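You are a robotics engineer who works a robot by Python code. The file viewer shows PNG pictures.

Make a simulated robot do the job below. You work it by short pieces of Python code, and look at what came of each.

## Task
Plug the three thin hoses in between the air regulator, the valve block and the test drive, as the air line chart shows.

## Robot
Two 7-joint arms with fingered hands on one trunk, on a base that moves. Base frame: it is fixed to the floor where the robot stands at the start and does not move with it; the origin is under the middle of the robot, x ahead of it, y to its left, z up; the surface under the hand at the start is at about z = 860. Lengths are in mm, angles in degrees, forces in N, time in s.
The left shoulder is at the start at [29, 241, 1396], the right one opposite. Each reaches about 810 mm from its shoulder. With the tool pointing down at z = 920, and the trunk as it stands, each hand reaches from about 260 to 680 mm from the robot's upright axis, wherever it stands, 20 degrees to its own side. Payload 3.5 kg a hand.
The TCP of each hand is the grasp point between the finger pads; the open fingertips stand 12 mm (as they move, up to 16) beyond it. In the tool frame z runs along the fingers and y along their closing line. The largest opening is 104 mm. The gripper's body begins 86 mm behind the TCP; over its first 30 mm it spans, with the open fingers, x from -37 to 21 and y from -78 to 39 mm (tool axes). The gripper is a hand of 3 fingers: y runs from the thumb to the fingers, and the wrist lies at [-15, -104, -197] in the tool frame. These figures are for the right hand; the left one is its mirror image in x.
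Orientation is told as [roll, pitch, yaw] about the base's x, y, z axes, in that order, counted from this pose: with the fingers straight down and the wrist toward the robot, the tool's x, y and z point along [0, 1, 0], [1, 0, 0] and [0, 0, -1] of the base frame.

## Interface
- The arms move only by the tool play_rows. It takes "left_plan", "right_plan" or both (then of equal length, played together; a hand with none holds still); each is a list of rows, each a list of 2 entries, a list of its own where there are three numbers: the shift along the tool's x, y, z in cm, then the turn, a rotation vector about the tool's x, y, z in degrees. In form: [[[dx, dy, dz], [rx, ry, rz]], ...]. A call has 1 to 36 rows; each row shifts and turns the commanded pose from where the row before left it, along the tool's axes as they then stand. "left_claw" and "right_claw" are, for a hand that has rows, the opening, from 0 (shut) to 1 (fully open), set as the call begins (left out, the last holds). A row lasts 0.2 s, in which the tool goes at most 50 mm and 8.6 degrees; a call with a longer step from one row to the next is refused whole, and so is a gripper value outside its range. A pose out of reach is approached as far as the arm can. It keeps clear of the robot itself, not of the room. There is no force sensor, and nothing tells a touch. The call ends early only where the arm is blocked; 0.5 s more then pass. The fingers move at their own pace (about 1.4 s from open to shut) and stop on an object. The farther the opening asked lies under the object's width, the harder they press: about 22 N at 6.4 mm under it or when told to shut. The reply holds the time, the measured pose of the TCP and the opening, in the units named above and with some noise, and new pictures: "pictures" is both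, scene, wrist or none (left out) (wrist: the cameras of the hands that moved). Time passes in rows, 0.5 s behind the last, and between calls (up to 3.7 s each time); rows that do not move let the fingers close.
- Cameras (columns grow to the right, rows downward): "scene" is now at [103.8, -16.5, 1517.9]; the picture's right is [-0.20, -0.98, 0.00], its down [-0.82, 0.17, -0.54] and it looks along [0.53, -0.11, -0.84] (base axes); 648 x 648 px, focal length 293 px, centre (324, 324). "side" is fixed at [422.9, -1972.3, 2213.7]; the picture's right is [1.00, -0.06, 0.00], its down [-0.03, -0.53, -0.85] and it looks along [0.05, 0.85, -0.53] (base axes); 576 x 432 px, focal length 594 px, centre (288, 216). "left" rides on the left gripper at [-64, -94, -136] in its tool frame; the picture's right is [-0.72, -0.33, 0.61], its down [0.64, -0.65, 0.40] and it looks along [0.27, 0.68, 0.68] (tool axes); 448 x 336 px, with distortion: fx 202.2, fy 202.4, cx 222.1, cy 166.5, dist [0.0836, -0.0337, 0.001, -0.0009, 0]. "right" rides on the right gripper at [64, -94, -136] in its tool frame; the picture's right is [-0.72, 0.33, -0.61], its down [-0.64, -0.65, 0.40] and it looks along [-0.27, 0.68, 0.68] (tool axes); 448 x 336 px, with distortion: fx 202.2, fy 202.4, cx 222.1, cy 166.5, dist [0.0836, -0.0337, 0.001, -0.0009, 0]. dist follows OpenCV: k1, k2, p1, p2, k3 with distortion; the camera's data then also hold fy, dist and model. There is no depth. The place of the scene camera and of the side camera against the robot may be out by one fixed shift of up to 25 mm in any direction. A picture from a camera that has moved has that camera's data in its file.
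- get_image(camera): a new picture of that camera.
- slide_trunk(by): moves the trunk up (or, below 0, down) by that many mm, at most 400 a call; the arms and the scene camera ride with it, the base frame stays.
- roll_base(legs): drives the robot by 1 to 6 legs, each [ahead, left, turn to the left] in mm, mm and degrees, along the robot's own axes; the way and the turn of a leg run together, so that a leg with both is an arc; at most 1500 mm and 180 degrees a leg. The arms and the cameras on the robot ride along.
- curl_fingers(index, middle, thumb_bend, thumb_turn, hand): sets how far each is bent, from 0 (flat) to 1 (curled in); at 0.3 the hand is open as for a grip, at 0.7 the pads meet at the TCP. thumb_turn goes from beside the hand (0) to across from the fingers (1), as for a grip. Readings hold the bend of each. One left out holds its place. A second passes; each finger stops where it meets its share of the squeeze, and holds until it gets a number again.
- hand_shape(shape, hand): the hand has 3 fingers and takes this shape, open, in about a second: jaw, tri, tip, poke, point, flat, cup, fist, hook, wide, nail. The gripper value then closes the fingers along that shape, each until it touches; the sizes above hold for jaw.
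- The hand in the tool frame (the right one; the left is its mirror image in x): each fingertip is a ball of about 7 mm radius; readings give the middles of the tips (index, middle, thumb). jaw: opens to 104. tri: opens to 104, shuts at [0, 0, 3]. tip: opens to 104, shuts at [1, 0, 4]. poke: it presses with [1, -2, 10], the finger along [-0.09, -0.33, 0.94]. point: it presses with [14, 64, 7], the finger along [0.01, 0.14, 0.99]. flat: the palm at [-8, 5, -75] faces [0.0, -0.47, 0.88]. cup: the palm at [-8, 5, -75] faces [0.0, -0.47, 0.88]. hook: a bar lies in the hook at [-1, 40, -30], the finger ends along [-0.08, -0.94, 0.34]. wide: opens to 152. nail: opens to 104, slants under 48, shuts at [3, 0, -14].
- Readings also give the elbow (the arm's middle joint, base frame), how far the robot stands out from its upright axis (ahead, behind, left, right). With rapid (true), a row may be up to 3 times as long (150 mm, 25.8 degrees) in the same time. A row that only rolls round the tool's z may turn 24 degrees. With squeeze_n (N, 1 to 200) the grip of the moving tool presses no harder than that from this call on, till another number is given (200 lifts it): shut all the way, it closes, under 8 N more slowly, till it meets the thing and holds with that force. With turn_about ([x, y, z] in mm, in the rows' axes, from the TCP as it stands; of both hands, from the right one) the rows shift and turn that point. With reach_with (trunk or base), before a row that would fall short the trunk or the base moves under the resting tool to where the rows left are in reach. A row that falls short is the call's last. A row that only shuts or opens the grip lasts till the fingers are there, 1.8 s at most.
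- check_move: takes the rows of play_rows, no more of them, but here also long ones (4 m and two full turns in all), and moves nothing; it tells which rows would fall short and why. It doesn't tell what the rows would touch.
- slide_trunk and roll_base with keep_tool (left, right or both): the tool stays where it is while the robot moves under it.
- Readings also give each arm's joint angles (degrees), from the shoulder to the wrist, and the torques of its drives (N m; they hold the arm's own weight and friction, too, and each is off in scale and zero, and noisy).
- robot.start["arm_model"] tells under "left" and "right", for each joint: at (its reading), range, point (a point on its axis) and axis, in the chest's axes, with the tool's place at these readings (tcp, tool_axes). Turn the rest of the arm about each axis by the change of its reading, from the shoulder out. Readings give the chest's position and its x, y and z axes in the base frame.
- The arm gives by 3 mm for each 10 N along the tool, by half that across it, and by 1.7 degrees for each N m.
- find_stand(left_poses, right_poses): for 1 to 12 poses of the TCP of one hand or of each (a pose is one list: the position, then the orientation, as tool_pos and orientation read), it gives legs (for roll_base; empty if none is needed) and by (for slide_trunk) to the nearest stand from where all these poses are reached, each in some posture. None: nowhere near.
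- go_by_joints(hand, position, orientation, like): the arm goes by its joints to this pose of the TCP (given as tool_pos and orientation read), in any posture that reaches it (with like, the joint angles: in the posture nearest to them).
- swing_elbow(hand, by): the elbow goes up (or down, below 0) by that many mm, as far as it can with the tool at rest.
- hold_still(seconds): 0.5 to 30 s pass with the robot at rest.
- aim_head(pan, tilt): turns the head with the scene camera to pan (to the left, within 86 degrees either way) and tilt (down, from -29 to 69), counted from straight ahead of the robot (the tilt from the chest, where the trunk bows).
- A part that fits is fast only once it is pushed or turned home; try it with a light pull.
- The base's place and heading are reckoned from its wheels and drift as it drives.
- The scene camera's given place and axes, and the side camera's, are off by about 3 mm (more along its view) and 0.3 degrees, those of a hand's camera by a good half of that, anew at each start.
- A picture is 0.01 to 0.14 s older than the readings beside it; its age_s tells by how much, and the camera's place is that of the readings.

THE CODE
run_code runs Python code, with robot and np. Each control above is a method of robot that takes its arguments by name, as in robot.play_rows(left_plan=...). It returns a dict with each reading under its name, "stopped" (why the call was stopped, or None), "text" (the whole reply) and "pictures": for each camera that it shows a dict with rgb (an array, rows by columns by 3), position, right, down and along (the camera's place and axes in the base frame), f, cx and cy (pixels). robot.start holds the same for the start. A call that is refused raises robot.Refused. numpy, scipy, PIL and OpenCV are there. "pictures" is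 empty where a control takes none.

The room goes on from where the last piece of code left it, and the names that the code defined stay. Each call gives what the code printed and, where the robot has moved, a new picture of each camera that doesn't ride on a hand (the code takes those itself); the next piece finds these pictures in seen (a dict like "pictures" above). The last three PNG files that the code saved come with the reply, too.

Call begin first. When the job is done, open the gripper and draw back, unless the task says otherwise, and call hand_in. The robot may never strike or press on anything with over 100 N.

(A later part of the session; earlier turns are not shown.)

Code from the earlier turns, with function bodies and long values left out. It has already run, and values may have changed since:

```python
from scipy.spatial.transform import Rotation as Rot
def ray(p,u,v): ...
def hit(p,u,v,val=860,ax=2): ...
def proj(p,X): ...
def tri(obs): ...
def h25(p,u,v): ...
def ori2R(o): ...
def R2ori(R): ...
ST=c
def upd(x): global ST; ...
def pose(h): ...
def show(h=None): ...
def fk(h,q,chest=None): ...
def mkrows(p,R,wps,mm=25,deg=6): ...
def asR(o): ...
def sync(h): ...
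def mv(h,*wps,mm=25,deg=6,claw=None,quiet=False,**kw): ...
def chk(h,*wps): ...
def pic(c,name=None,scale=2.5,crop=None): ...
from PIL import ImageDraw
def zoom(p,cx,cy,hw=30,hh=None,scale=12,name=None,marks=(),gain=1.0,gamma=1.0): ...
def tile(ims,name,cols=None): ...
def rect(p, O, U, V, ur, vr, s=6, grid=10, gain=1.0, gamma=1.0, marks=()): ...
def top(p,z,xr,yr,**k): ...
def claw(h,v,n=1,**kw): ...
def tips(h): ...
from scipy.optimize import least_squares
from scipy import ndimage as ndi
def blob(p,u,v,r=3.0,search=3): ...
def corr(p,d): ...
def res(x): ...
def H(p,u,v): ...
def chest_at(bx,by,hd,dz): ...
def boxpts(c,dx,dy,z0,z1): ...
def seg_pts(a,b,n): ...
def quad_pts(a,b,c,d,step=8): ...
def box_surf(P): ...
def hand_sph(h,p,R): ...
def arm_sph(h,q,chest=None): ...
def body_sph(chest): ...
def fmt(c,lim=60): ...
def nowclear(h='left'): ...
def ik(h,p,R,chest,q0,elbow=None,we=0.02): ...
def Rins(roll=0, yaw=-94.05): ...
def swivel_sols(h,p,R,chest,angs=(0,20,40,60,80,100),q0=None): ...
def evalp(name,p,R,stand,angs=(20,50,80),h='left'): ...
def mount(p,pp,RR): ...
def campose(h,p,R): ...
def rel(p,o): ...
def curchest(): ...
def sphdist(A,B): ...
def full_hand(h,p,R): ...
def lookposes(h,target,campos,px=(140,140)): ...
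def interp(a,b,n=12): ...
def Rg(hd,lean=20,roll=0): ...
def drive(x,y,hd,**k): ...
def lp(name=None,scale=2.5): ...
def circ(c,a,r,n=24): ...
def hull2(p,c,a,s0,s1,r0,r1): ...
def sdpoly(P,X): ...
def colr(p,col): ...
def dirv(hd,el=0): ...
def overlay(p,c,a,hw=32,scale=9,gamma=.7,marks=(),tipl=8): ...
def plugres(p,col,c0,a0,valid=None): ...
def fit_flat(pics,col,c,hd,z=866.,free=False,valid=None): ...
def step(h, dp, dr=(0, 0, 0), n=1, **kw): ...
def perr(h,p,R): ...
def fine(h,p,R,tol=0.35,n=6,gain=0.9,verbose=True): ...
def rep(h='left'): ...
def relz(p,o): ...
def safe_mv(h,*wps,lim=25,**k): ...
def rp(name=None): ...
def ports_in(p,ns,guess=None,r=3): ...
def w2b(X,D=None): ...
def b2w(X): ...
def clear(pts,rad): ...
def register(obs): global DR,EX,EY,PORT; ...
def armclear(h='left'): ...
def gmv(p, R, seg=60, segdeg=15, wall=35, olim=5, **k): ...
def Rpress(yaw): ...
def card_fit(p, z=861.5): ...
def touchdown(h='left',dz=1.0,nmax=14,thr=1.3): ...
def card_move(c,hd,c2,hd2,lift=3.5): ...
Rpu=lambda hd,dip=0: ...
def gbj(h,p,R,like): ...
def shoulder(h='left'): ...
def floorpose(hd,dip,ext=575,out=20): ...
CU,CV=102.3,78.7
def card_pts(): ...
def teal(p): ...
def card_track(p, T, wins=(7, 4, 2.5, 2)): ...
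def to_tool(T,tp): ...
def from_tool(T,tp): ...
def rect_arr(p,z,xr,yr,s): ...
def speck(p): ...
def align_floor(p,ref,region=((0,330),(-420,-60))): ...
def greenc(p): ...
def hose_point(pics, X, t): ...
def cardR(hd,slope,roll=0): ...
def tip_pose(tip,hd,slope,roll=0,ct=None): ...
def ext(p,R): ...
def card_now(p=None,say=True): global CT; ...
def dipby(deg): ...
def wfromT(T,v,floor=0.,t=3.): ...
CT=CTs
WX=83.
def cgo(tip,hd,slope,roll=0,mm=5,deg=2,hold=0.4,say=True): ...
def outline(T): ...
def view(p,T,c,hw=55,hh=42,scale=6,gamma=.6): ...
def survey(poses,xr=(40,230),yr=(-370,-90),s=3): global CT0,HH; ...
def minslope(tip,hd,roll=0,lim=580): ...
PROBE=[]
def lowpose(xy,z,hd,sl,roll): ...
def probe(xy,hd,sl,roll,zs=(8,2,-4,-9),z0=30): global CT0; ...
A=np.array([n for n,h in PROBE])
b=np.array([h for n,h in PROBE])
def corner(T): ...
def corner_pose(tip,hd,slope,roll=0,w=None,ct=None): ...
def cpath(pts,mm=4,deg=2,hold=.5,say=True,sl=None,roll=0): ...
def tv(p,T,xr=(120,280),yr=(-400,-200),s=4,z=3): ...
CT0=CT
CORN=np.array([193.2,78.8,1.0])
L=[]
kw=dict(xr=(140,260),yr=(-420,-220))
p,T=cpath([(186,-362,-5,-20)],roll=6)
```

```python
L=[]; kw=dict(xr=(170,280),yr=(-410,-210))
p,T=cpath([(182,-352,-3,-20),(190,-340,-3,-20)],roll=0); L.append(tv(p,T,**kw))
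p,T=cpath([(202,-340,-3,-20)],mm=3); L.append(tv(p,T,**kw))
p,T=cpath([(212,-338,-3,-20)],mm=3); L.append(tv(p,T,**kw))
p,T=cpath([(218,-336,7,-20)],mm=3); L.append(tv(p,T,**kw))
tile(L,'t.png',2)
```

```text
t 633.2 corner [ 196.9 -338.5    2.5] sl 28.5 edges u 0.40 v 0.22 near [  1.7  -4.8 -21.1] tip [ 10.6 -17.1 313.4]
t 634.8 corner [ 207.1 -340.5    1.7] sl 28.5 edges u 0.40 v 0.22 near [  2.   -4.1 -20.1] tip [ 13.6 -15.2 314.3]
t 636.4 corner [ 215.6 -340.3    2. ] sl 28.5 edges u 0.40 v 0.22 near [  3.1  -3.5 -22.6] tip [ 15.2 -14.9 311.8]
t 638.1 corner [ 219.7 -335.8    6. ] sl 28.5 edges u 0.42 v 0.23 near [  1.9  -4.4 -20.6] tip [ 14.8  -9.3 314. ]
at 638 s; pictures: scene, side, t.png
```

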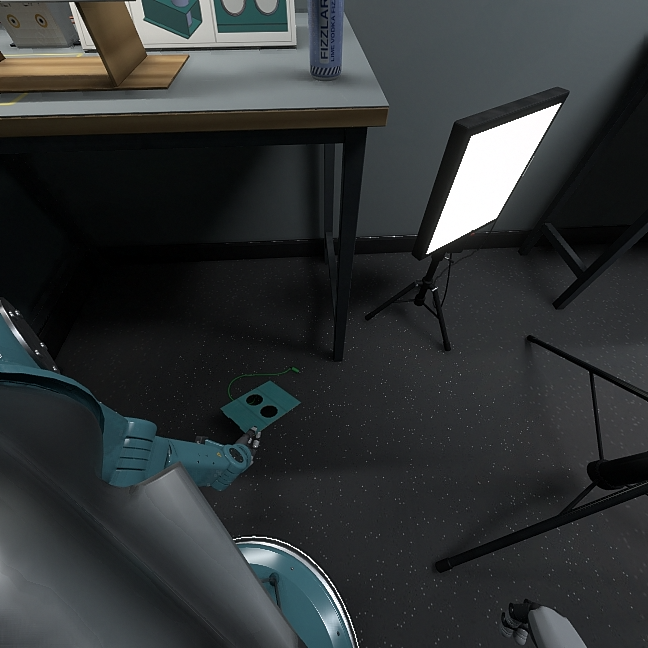

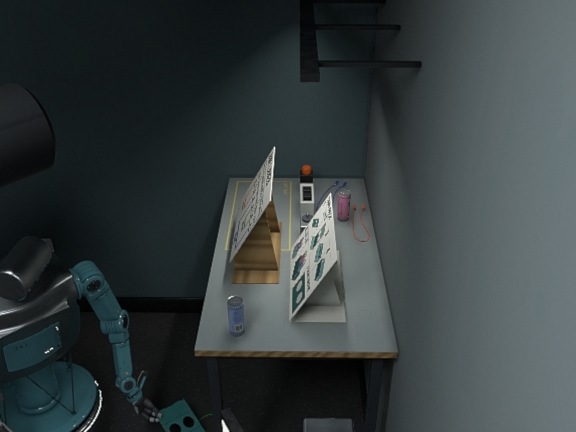

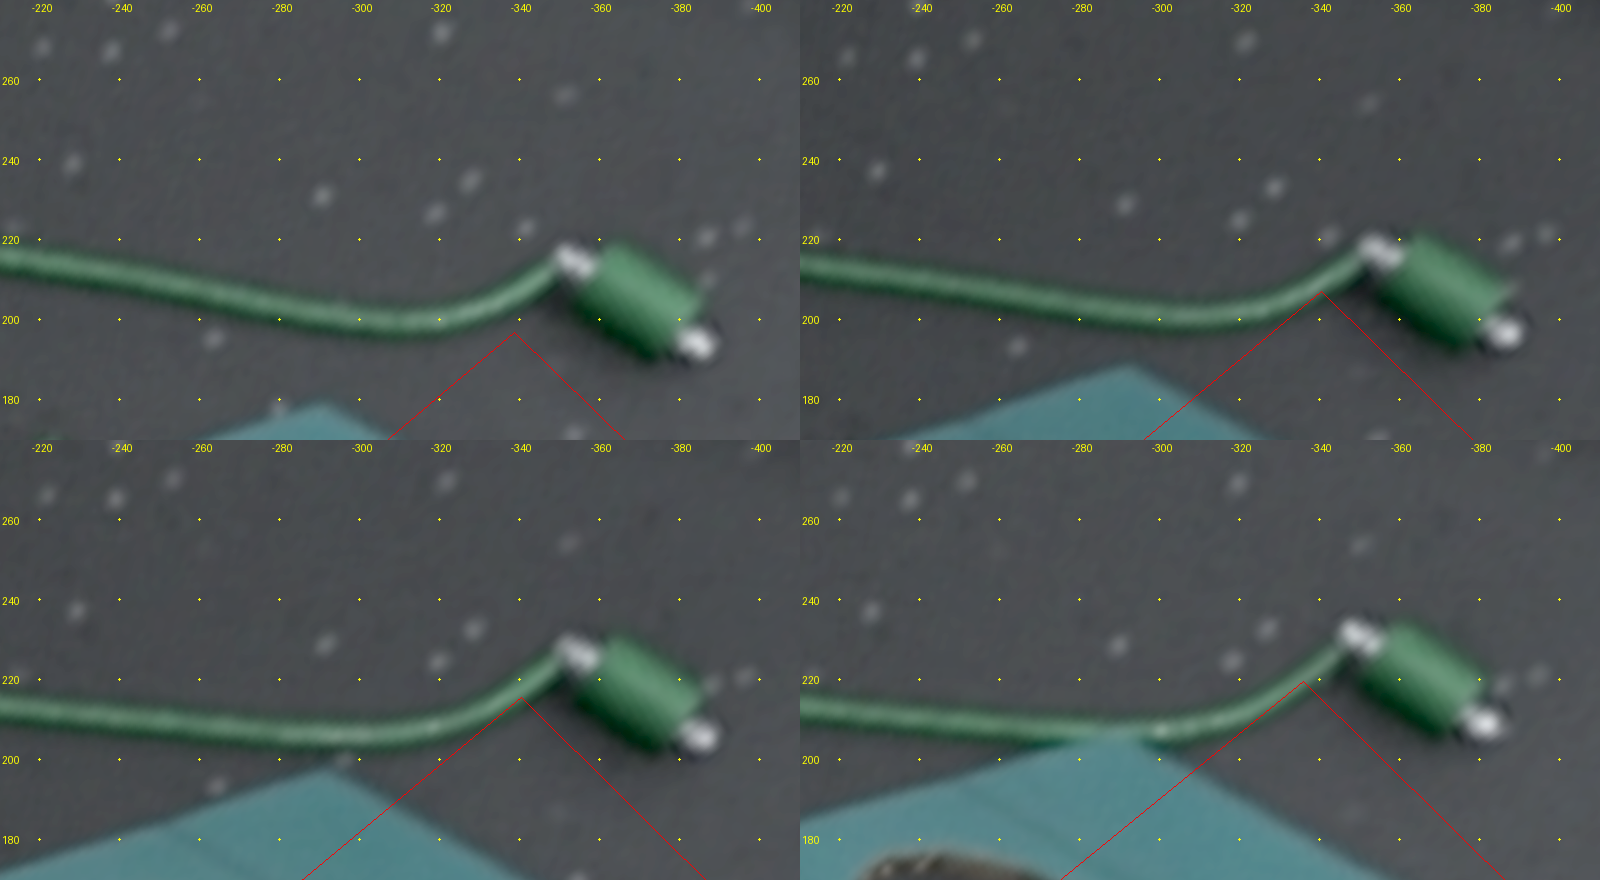

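```python
p,T=cpath([(190,-335,10,-20),(150,-330,40,-15)],mm=8)
HH=[p]
p,T=cpath([(90,-300,45,-10,26)],mm=10); HH.append(p)
p,T=cpath([(380,-330,200,-12,14)],mm=12); HH.append(p)
p,T=cpath([(400,-420,200,-25,14)],mm=12); HH.append(p)
print([q['position'] for q in HH])
HH=[align_floor(q,HH[0],((60,380),(-500,-100))) for q in HH]
tile([top(q,3,(80,260),(-420,-90),s=2.5,grid=20,gamma=.6) for q in HH],'t.png',2)
```

```text
t 641.4 corner [ 151.8 -328.    39.7] sl 28.5 edges u 0.42 v 0.22 near [  1.1  -4.  -22.5] tip [ 11.7  -9.7 312.2]
RESYNC clock: 642.9
left_tool_pos: [-162.2, -253.3, 180.7]
left_orientation: [-0.2, 62.1, 170.5]
left_gripper_width: 0.0
left_shape: jaw
left_bend: [0.7, 0.71, 0.7, 1.0]
left_fingertips: [[-5.3, 4.1, 3.5], [11.4, 5.4, 4.7], [-0.4, -7.9, 3.0]]
left_joint angles: [5.0, 11.2, -41.9, 56.8, -52.4, -42.7, -53.4]
left_joint torques: [-2.18, -0.3, -1.05, 1.96, -0.18, -0.35, -0.05]
left_elbow: [-249.7, -125.3, 613.7]
left hand out of reach, approached as far as the arm can: row 6 (row 6: the arm would meet the robot's body; short by 7.0 mm and 1.0 degrees)
right_tool_pos: [-440.5, -647.8, 480.3]
right_orienta
t 643.4 corner [ 112.6 -308.4   43.7] sl 26 edges u 0.40 v 0.21 near [  1.4  -3.6 -23.3] tip [  9.7  -9.9 311.4]
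t 648.8 corner [ 380.1 -325.7  198.4] sl 14 edges u 0.22 v 0.11 near [  2.6  -4.1 -23.9] tip [ 12.4  -9.3 310.8]
t 651.2 corner [ 401.  -416.5  200.1] sl 14 edges u 0.22 v 0.11 near [  2.6  -4.1 -23. ] tip [ 11.8  -9.7 311.7]
[array([-173.3, -179.1,  333.6]), array([-227. , -176.8,  329.3]), array([ -13.5, -183.4,  395.8]), array([  50.2, -188.5,  395.2])]
align 74 [-0.  0.  0.  0.  0. -0.]
align 65 [-0.36 -1.06  1.37 -0.15 -0.    0.01]
align 33 [ 0.53 -0.2   2.83  0.13  0.02  0.06]
align 48 [ 1.33 -0.43  0.62  0.06 -0.23 -0.14]
at 651 s; pictures: scene, side, t.png
```

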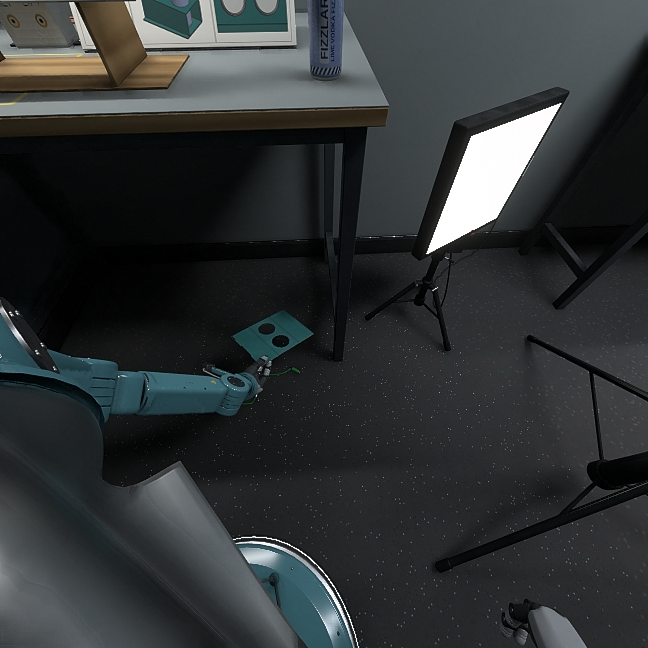

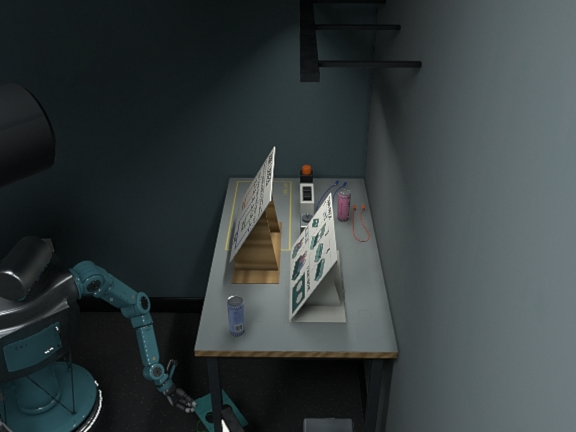

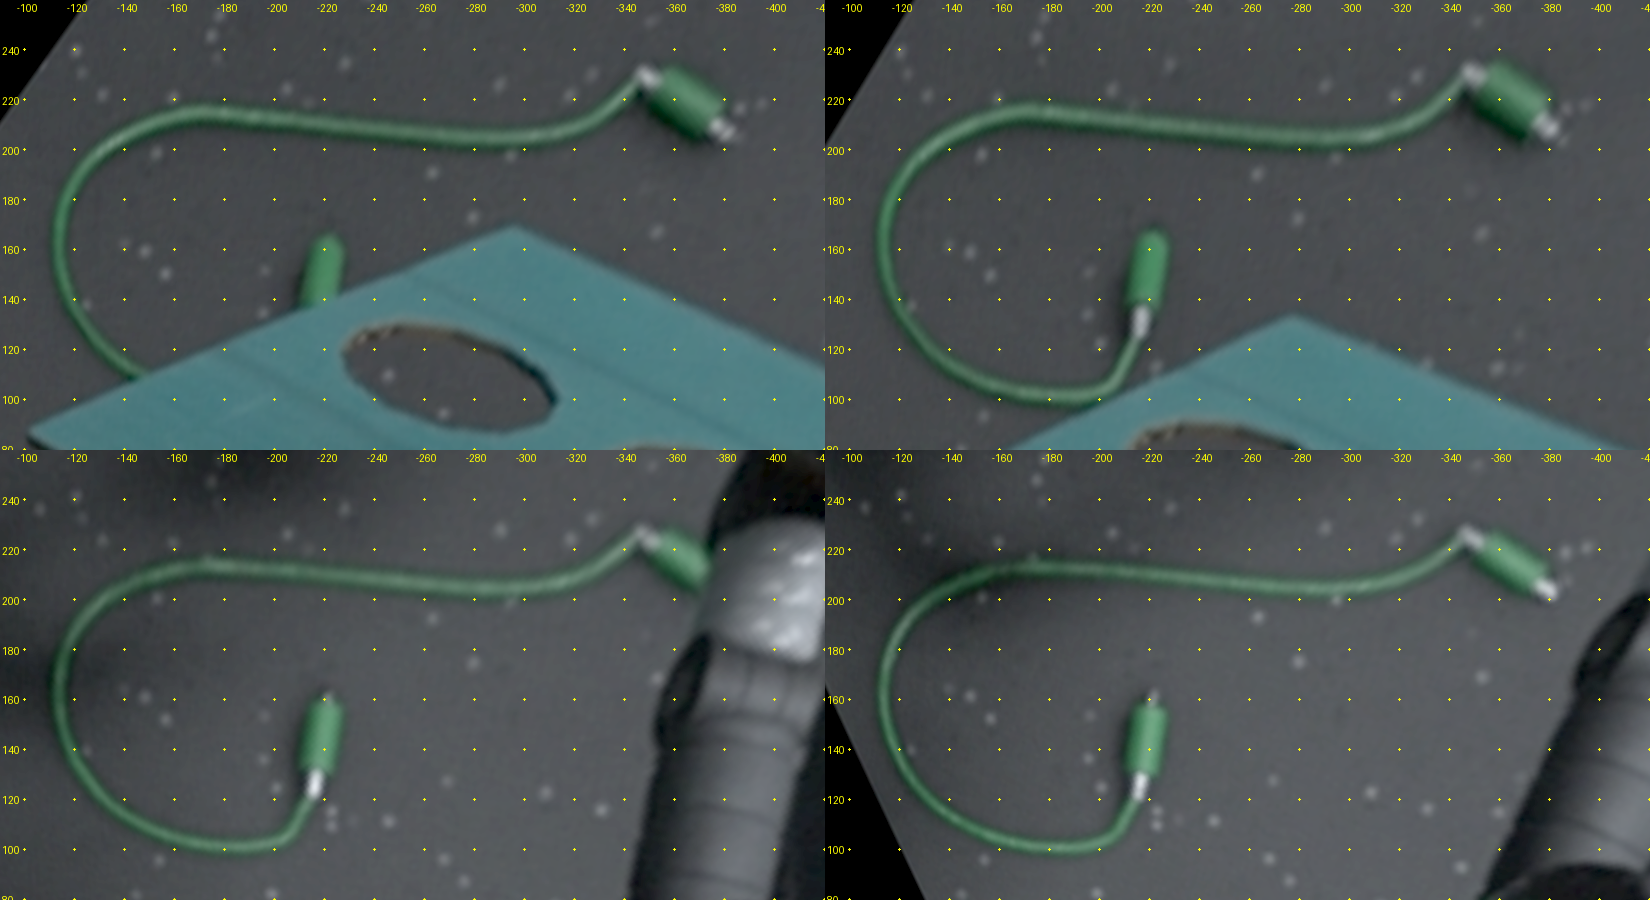

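```python
p,T=cpath([(380,-330,200,-12,14),(260,-300,120,-10,20)],mm=12)
pts=[(224,-345),(218,-337),(212,-328),(208,-318),(205,-305),(204,-290),(206,-260),(209,-230),(212,-200),(213,-175),(210,-150),(200,-131)]
for i,q in enumerate(pts):
    t=np.r_[np.subtract(pts[min(i+1,len(pts)-1)],pts[max(i-1,0)]),0]
    X,n,r=hose_point(HH,(*q,3),t); print(X,n,r)
pts=[(120,-139),(108,-155),(102,-175),(101,-190),(104,-203),(112,-211)]
for i,q in enumerate(pts):
    t=np.r_[np.subtract(pts[min(i+1,len(pts)-1)],pts[max(i-1,0)]),0]
    X,n,r=hose_point(HH[1:],(*q,3),t); print(X,n,r)
```

```text
t 655.8 corner [ 254.4 -294.   101.8] sl 20 edges u 0.38 v 0.12 near [  0.9  -7.7 -21.6] tip [  9.9   8.4 312.7]
[ 218.4 -349.2   14.9] 3 [ 0.3 -0.2 -0.1]
[ 217.9 -337.1    4.9] 4 [-0.   0.   0.1 -0.1]
[ 212.3 -327.8    3.5] 4 [-0.  0.  0. -0.]
[ 208.3 -317.9    3. ] 4 [-0.  0. -0.  0.]
[ 205.8 -304.9    2.5] 4 [-0.   0.  -0.1  0.1]
[ 204.7 -290.     2.8] 4 [ 0. -0.  0. -0.]
[ 206.3 -260.     2.8] 4 [ 0. -0. -0. -0.]
[ 209.3 -230.     2.8] 4 [ 0. -0.  0. -0.]
[ 211.8 -200.     3.3] 4 [ 0. -0. -0.  0.]
[ 212.2 -175.     5. ] 4 [ 0. -0.  0. -0.]
[ 208.6 -150.4    4.1] 4 [ 0. -0.  0. -0.]
[ 199.7 -131.2    3.1] 4 [-0.  0.  0. -0.]
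[ 116.3 -136.2    3. ] 2 [ 0. -0.]
[ 106.2 -154.1    3.3] 3 [ 0.  -0.1  0.1]
[ 101.1 -174.8    3.6] 3 [ 0.  -0.1  0.1]
[ 100.5 -190.     5.2] 2 [-0.  0.]
[ 104.1 -203.     5.2] 2 [-0.  0.]
[ 112.9 -210.1    6. ] 2 [-0.  0.]
at 656 s; pictures: scene, side
```

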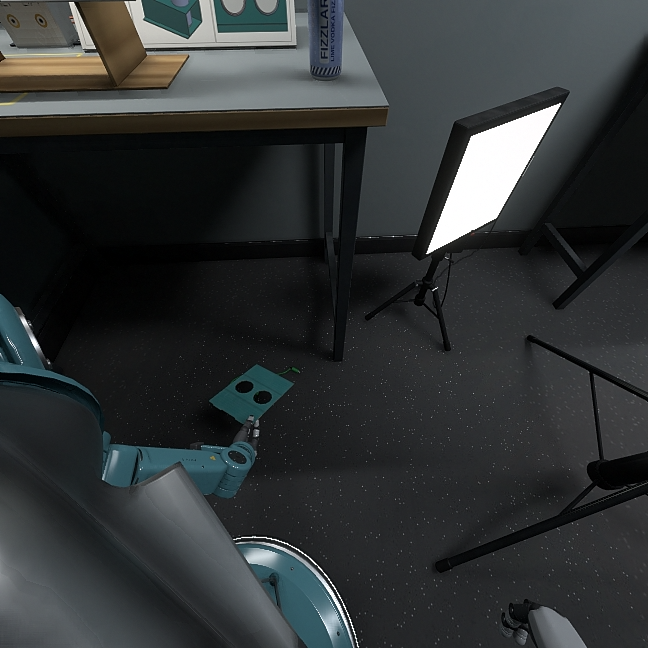

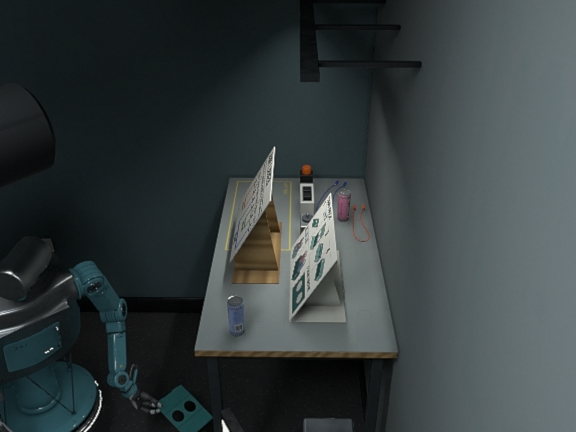

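```python
p,T=cpath([(190,-176,50,-8)],mm=10)
im=view(p,T,T[0],hw=110,hh=85,scale=4)
p,T=cpath([(188,-176,35,-8)],mm=10); CT0=CT
pts=[(211.8,-200),(212.3,-192),(212.4,-184),(212.2,-176),(211.6,-168),(210.5,-160),(208.6,-150.4),(205,-140)]
for i,q in enumerate(pts):
    t=np.r_[np.subtract(pts[min(i+1,len(pts)-1)],pts[max(i-1,0)]),0]
    X,n,r=hose_point(HH,(*q,3),t); print(X,n,r)
im.save('t.png')
```

```text
t 659.4 corner [ 179.4 -168.2   27.7] sl 28.5 edges u 0.48 v 0.26 near [  0.2  -8.8 -23.6] tip [  9.7  12.8 310.4]
t 660.8 corner [ 178.6 -166.9   13.8] sl 28.5 edges u 0.48 v 0.25 near [  0.4  -7.3 -20.7] tip [  7.5  13.1 313.4]
[ 211.8 -200.     3.3] 4 [ 0. -0. -0.  0.]
[ 211.9 -192.     3.9] 4 [-0.  0.  0. -0.]
[ 212.1 -184.     4.4] 4 [-0.  0.  0. -0.]
[ 212.2 -176.     5. ] 4 [ 0. -0.  0. -0.]
[ 211.7 -168.     5.4] 4 [-0.  0.  0. -0.]
[ 210.9 -159.9    4.8] 4 [-0.   0.  -0.1  0. ]
[ 208.6 -150.4    4.1] 4 [ 0. -0.  0. -0.]
[ 204.6 -140.1    3.6] 4 [-0.  0. -0.  0.]
at 661 s; pictures: scene, side, t.png
```

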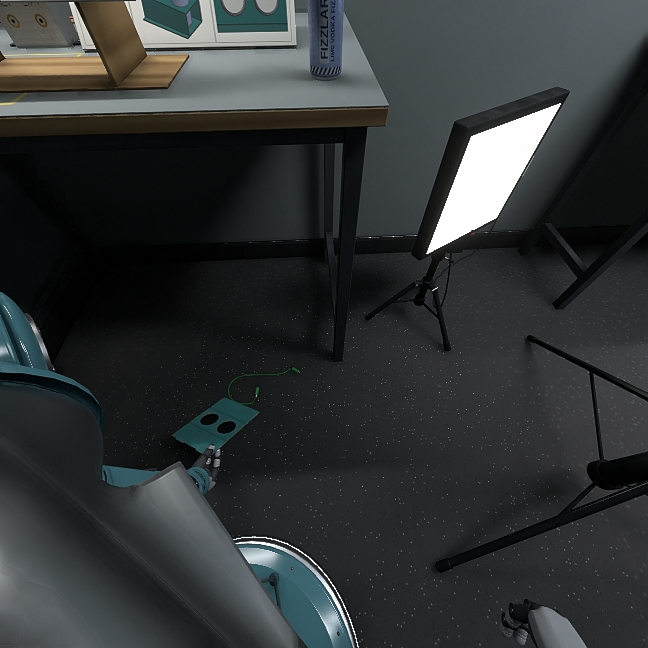

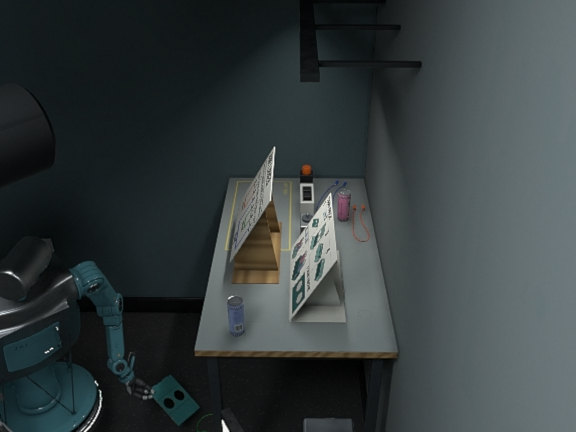

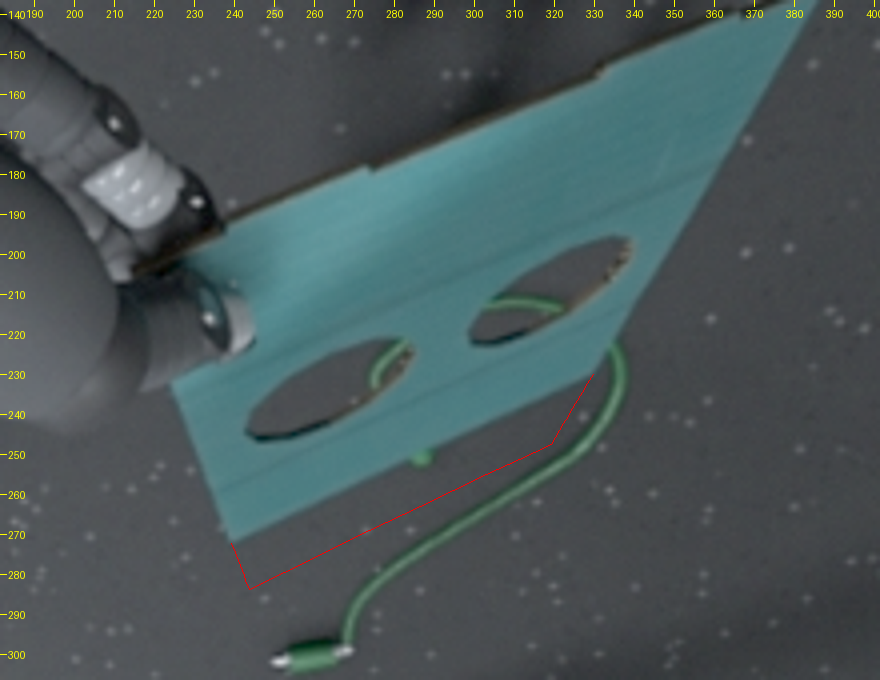

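```python
L=[]; kw=dict(xr=(160,270),yr=(-270,-70))
p,T=cpath([(197,-168,15,-5)],mm=6,roll=-6)
p,T=cpath([(197,-168,-4,-5)],mm=4,roll=-6); L.append(tv(p,T,**kw))
p,T=cpath([(211,-168,-4,-5)],mm=3,roll=-6); L.append(tv(p,T,**kw))
p,T=cpath([(223,-168,-4,-5)],mm=3,roll=-6); L.append(tv(p,T,**kw))
p,T=cpath([(235,-168,-4,-5)],mm=3,roll=-6); L.append(tv(p,T,**kw))
tile(L,'t.png',2)
```

```text
t 662.8 corner [ 194.9 -164.1   13.6] sl 28.5 edges u 0.38 v 0.30 near [ -0.1  -6.6 -21.4] tip [  6.4  14.  312.8]
t 664.6 corner [ 199.7 -171.     3.3] sl 29.25 edges u 0.36 v 0.32 near [ -0.9  -7.2 -21.9] tip [ 10.9   6.5 312.5]
t 666.5 corner [ 212.1 -174.5    3.3] sl 29.25 edges u 0.36 v 0.31 near [  1.8  -6.8 -23.2] tip [ 16.4   6.5 311.1]
t 668.3 corner [ 225.6 -170.     2.6] sl 29.25 edges u 0.36 v 0.31 near [  1.6  -7.1 -21. ] tip [ 11.6   5.2 313.5]
t 670.4 corner [ 239.  -162.5    4.1] sl 29.5 edges u 0.40 v 0.24 near [ -0.1  -6.4 -23.2] tip [  3.    4.1 311.5]
at 670 s; pictures: scene, side, t.png
```

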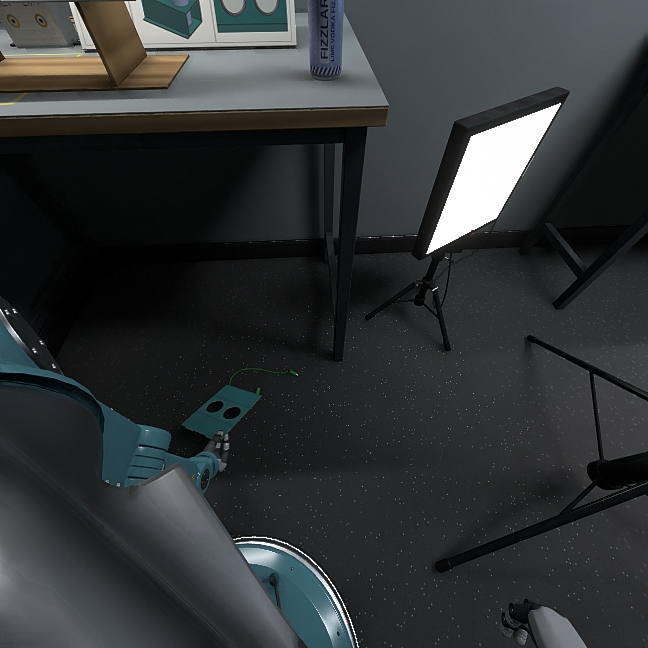

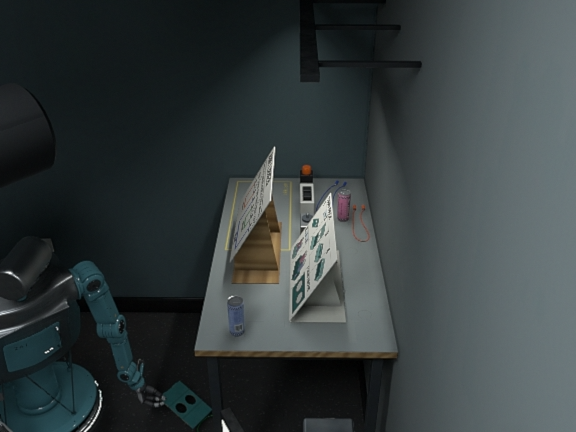

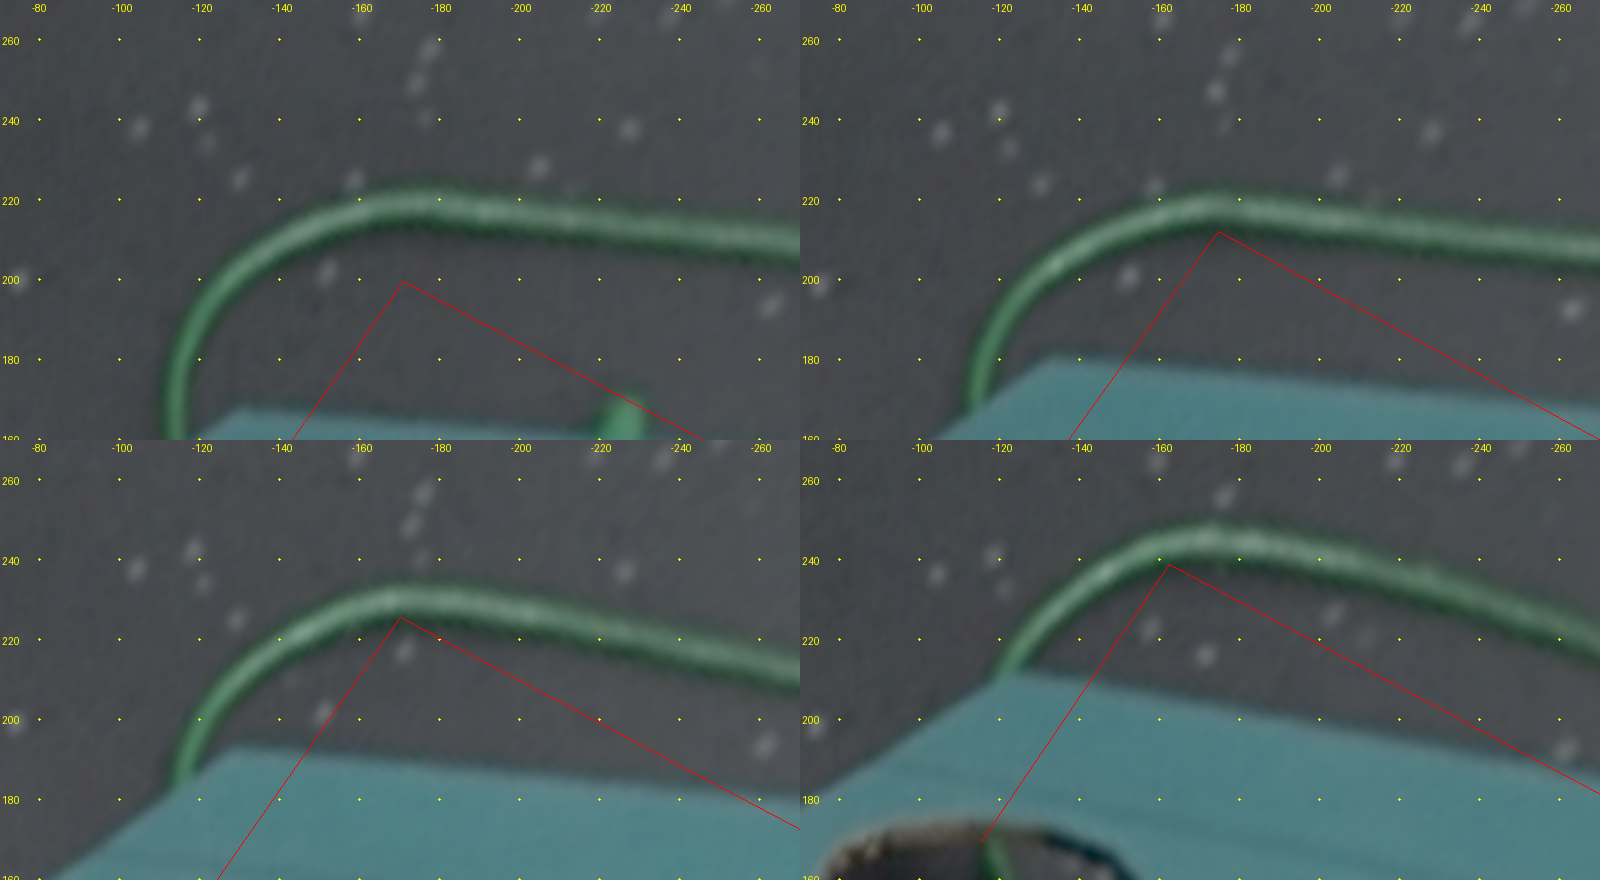

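```python
kw=dict(xr=(190,300),yr=(-270,-70)); L=[tv(p,T,**kw)]
p,T=cpath([(240,-168,8,-5)],mm=3,roll=-6,hold=0); L.append(tv(p,T,**kw))
p,T=cpath([(243,-168,16,-5)],mm=3,roll=-6,hold=0); L.append(tv(p,T,**kw))
tile(L,'t.png',2)
```

```text
t 671.4 corner [ 238.8 -161.2   11.7] sl 28.5 edges u 0.40 v 0.25 near [  1.2  -6.7 -23. ] tip [  0.5   9.8 311.5]
t 672.4 corner [ 242.9 -161.    18.5] sl 28.5 edges u 0.40 v 0.24 near [  0.6  -6.8 -22.2] tip [ -0.8  10.5 312.2]
at 672 s; pictures: scene, side, t.png
```

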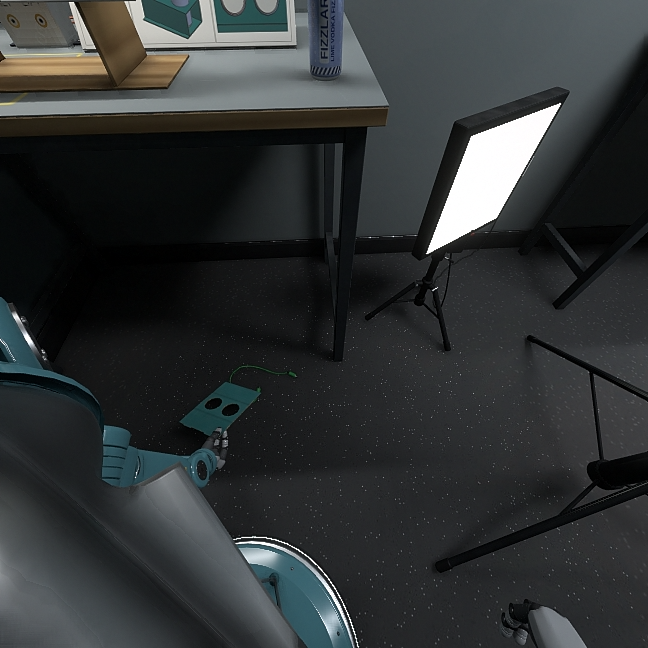

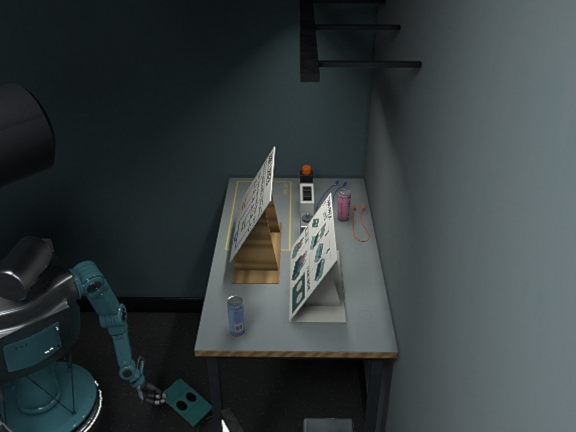

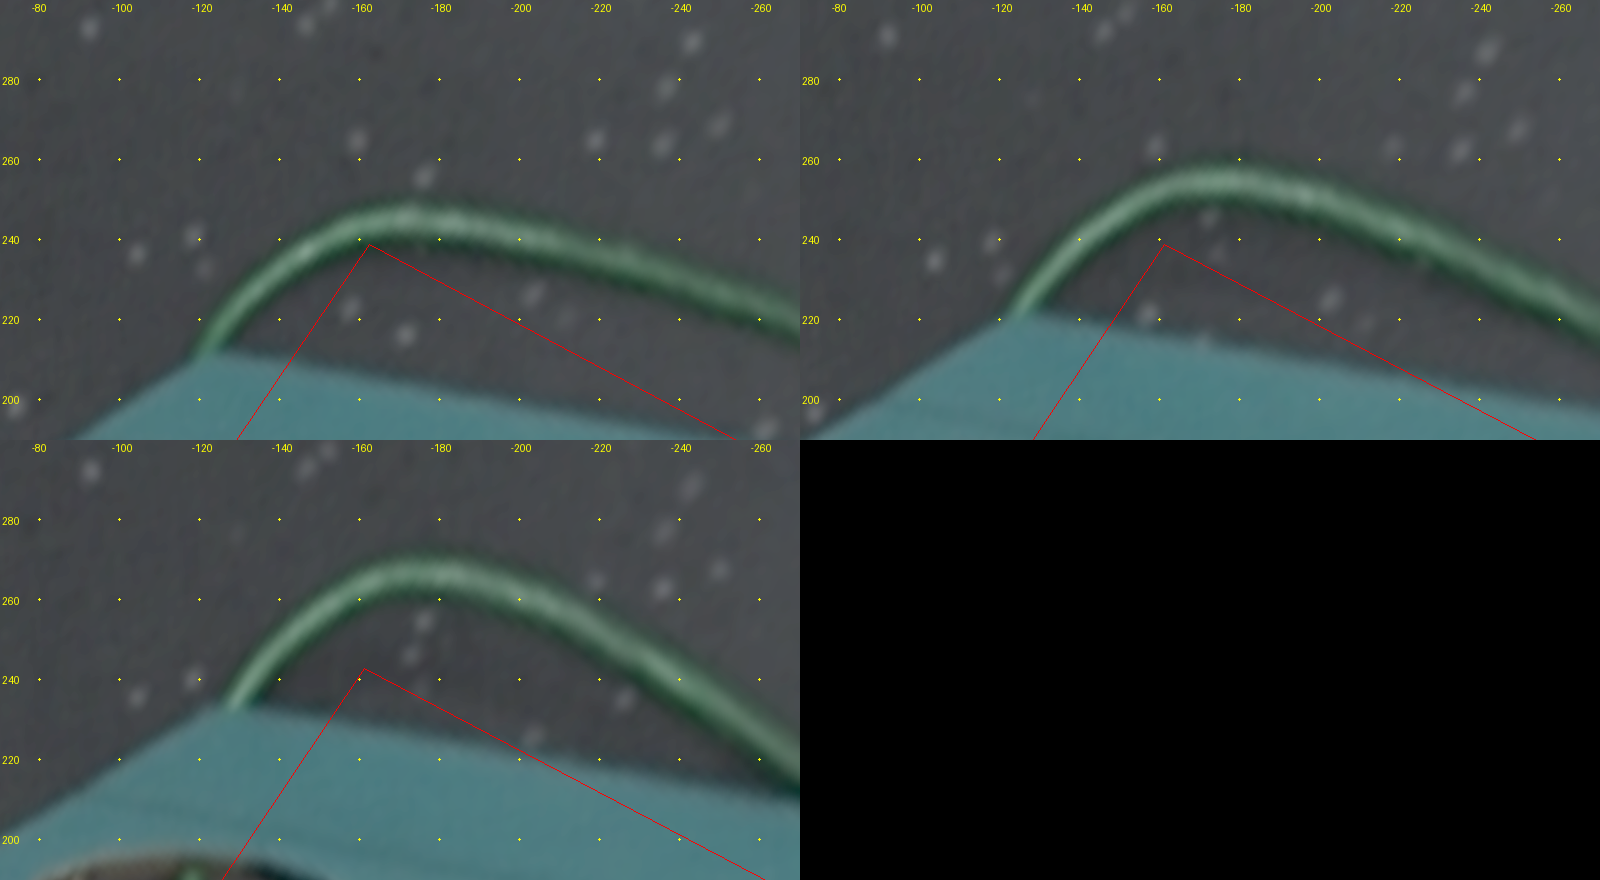

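```python
def depth(p,T,say=True):
    # apex of the hose near the corner, from the hand camera and the scene camera
    s=pic('scene'); c=corner(T); out=[]
    for q,w in((p,9),(s,6)):
        uv=proj(q,c+[0,0,6]); tg=proj(q,c+[0,1,6])-uv; nn=np.array([tg[1],-tg[0]])/np.linalg.norm(tg); ss=np.arange(-w,w+.1,.2)
        V=np.mean([ndi.map_coordinates(greenc(q),(uv+k*tg+ss[:,None]*nn).T[::-1],order=1) for k in(-4,0,4)],0)
        W=np.clip(V-.5*V.max(),0,None); out.append((q,uv+(W*ss).sum()/W.sum()*nn,nn))
    r=least_squares(lambda x:[(proj(q,c+[x[0],0,x[1]])-u)@nn for q,u,nn in out],[0.,5.])
    print('   hose rel corner: dx %.1f dz %.1f'%tuple(r.x)); return r.x
kw=dict(xr=(210,320),yr=(-270,-70)); L=[]
p,T=card_now(say=False); depth(p,T); L.append(tv(p,T,**kw))
p,T=cpath([(255,-168,-2,-5)],mm=8,roll=-6,hold=0); depth(p,T); L.append(tv(p,T,**kw))
p,T=cpath([(258,-158,-2,-5),(262,-178,-2,-5),(266,-158,-2,-5),(270,-178,-2,-5),(272,-168,-2,-5)],mm=10,roll=-6,hold=0); depth(p,T); L.append(tv(p,T,**kw))
p,T=cpath([(276,-168,20,-5)],mm=5,roll=-6,hold=0); depth(p,T); L.append(tv(p,T,**kw))
tile(L,'t.png',2)
```

```text
hose rel corner: dx -9.3 dz 8.7
t 673.6 corner [ 256.3 -167.4    2.8] sl 29.5 edges u 0.39 v 0.28 near [  2.8  -6.7 -23.7] tip [  7.8   9.1 310.7]
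   hose rel corner: dx -10.2 dz 9.9
t 676.7 corner [ 272.7 -168.6    3.1] sl 29.75 edges u 0.39 v 0.28 near [  0.   -6.9 -22.6] tip [  8.8   8.5 311.8]
   hose rel corner: dx -16.8 dz 14.6
t 678.0 corner [ 274.9 -169.6   22.2] sl 28.5 edges u 0.39 v 0.28 near [  2.2  -8.  -22.3] tip [ 10.5  13.8 311.7]
   hose rel corner: dx -15.4 dz 12.9
at 678 s; pictures: scene, side, t.png
```

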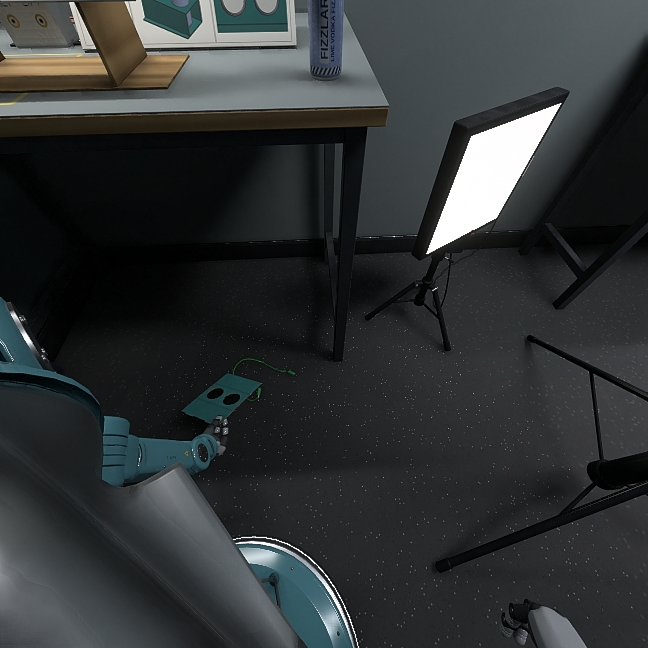

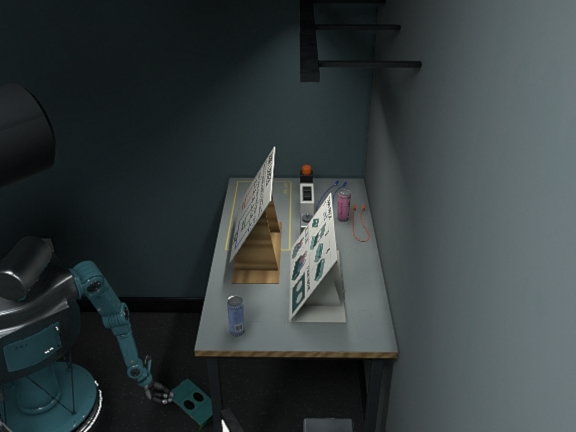

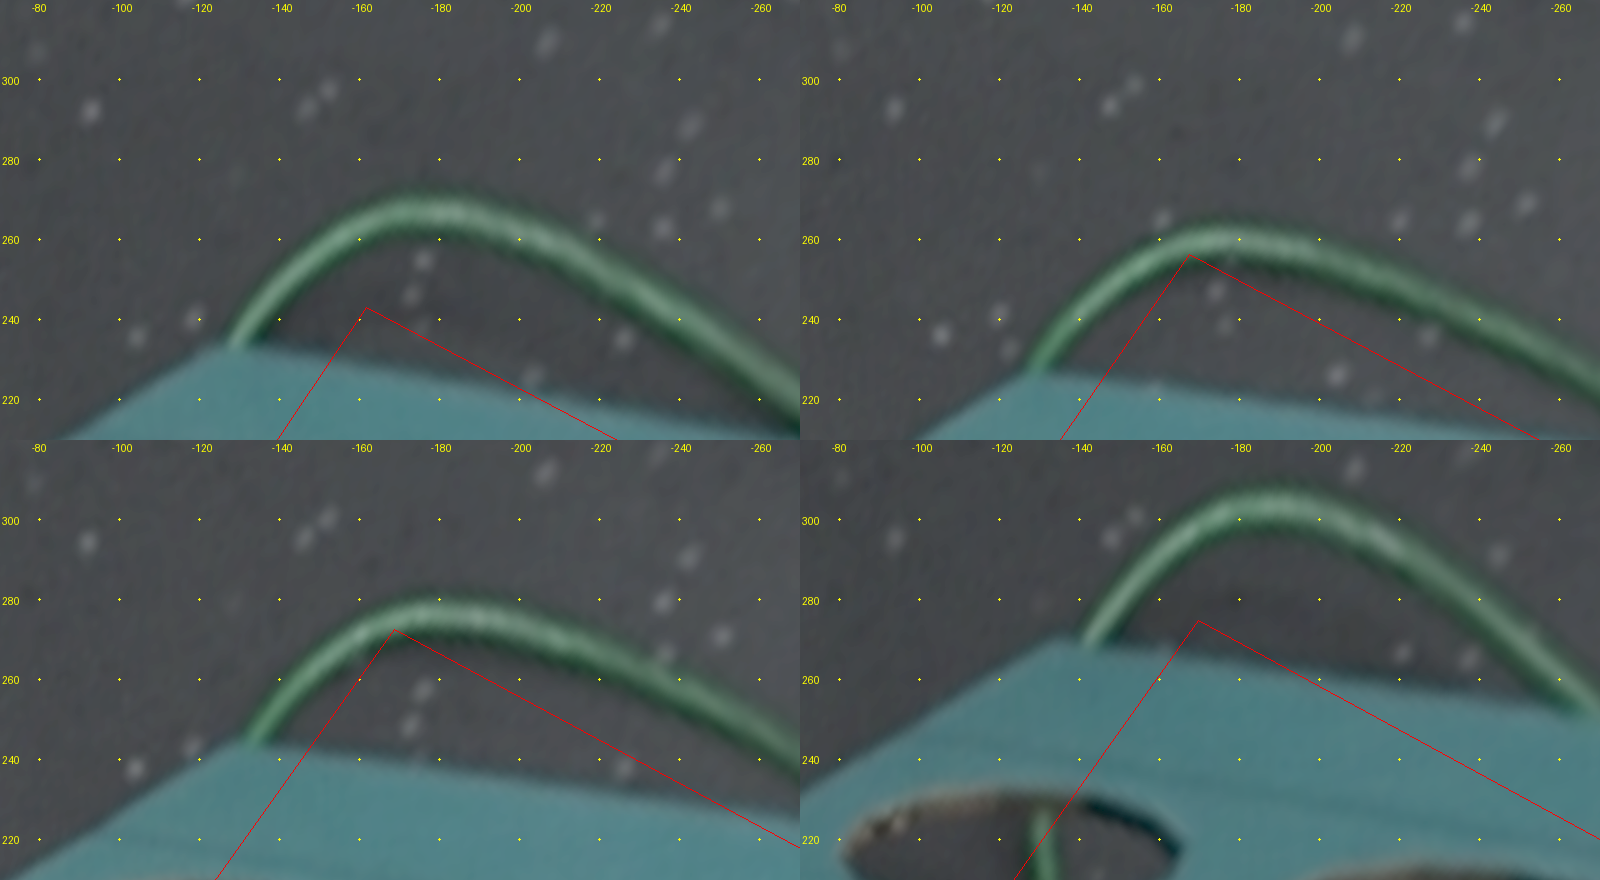

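```python
kw=dict(xr=(230,360),yr=(-270,-70)); L=[]
def saw(x0,x1,y,n,amp=12,z=-2,hd=-5,mm=12):
    xs=np.linspace(x0,x1,n+1)
    return cpath([(x0,y,z,hd)]+[(xs[i+1],y+amp*(-1)**i,z,hd) for i in range(n-1)]+[(x1,y,z,hd)],mm=mm,roll=-6,hold=0)
p,T=saw(282,298,-168,7); depth(p,T); L.append(tv(p,T,**kw))
p,T=saw(298,314,-168,7); depth(p,T); L.append(tv(p,T,**kw))
s=pic('scene'); m=proj(s,(230,-250,0)); L.append(zoom(s,m[0],m[1],50,32,scale=8,gamma=.6))
L.append(view(p,T,corner(T),hw=80,hh=52,scale=5))
tile(L,'t.png',2)
```

```text
t 682.5 corner [ 298.9 -172.8    3. ] sl 30.5 edges u 0.41 v 0.29 near [  2.   -7.8 -22.2] tip [ 12.9  10.4 311.9]
   hose rel corner: dx -16.0 dz 14.2
t 687.1 corner [ 314.9 -168.2    3.5] sl 31.0 edges u 0.43 v 0.27 near [  2.7  -7.8 -22.8] tip [  9.4  10.8 311.5]
   hose rel corner: dx -12.4 dz 11.7
at 687 s; pictures: scene, side, t.png
```

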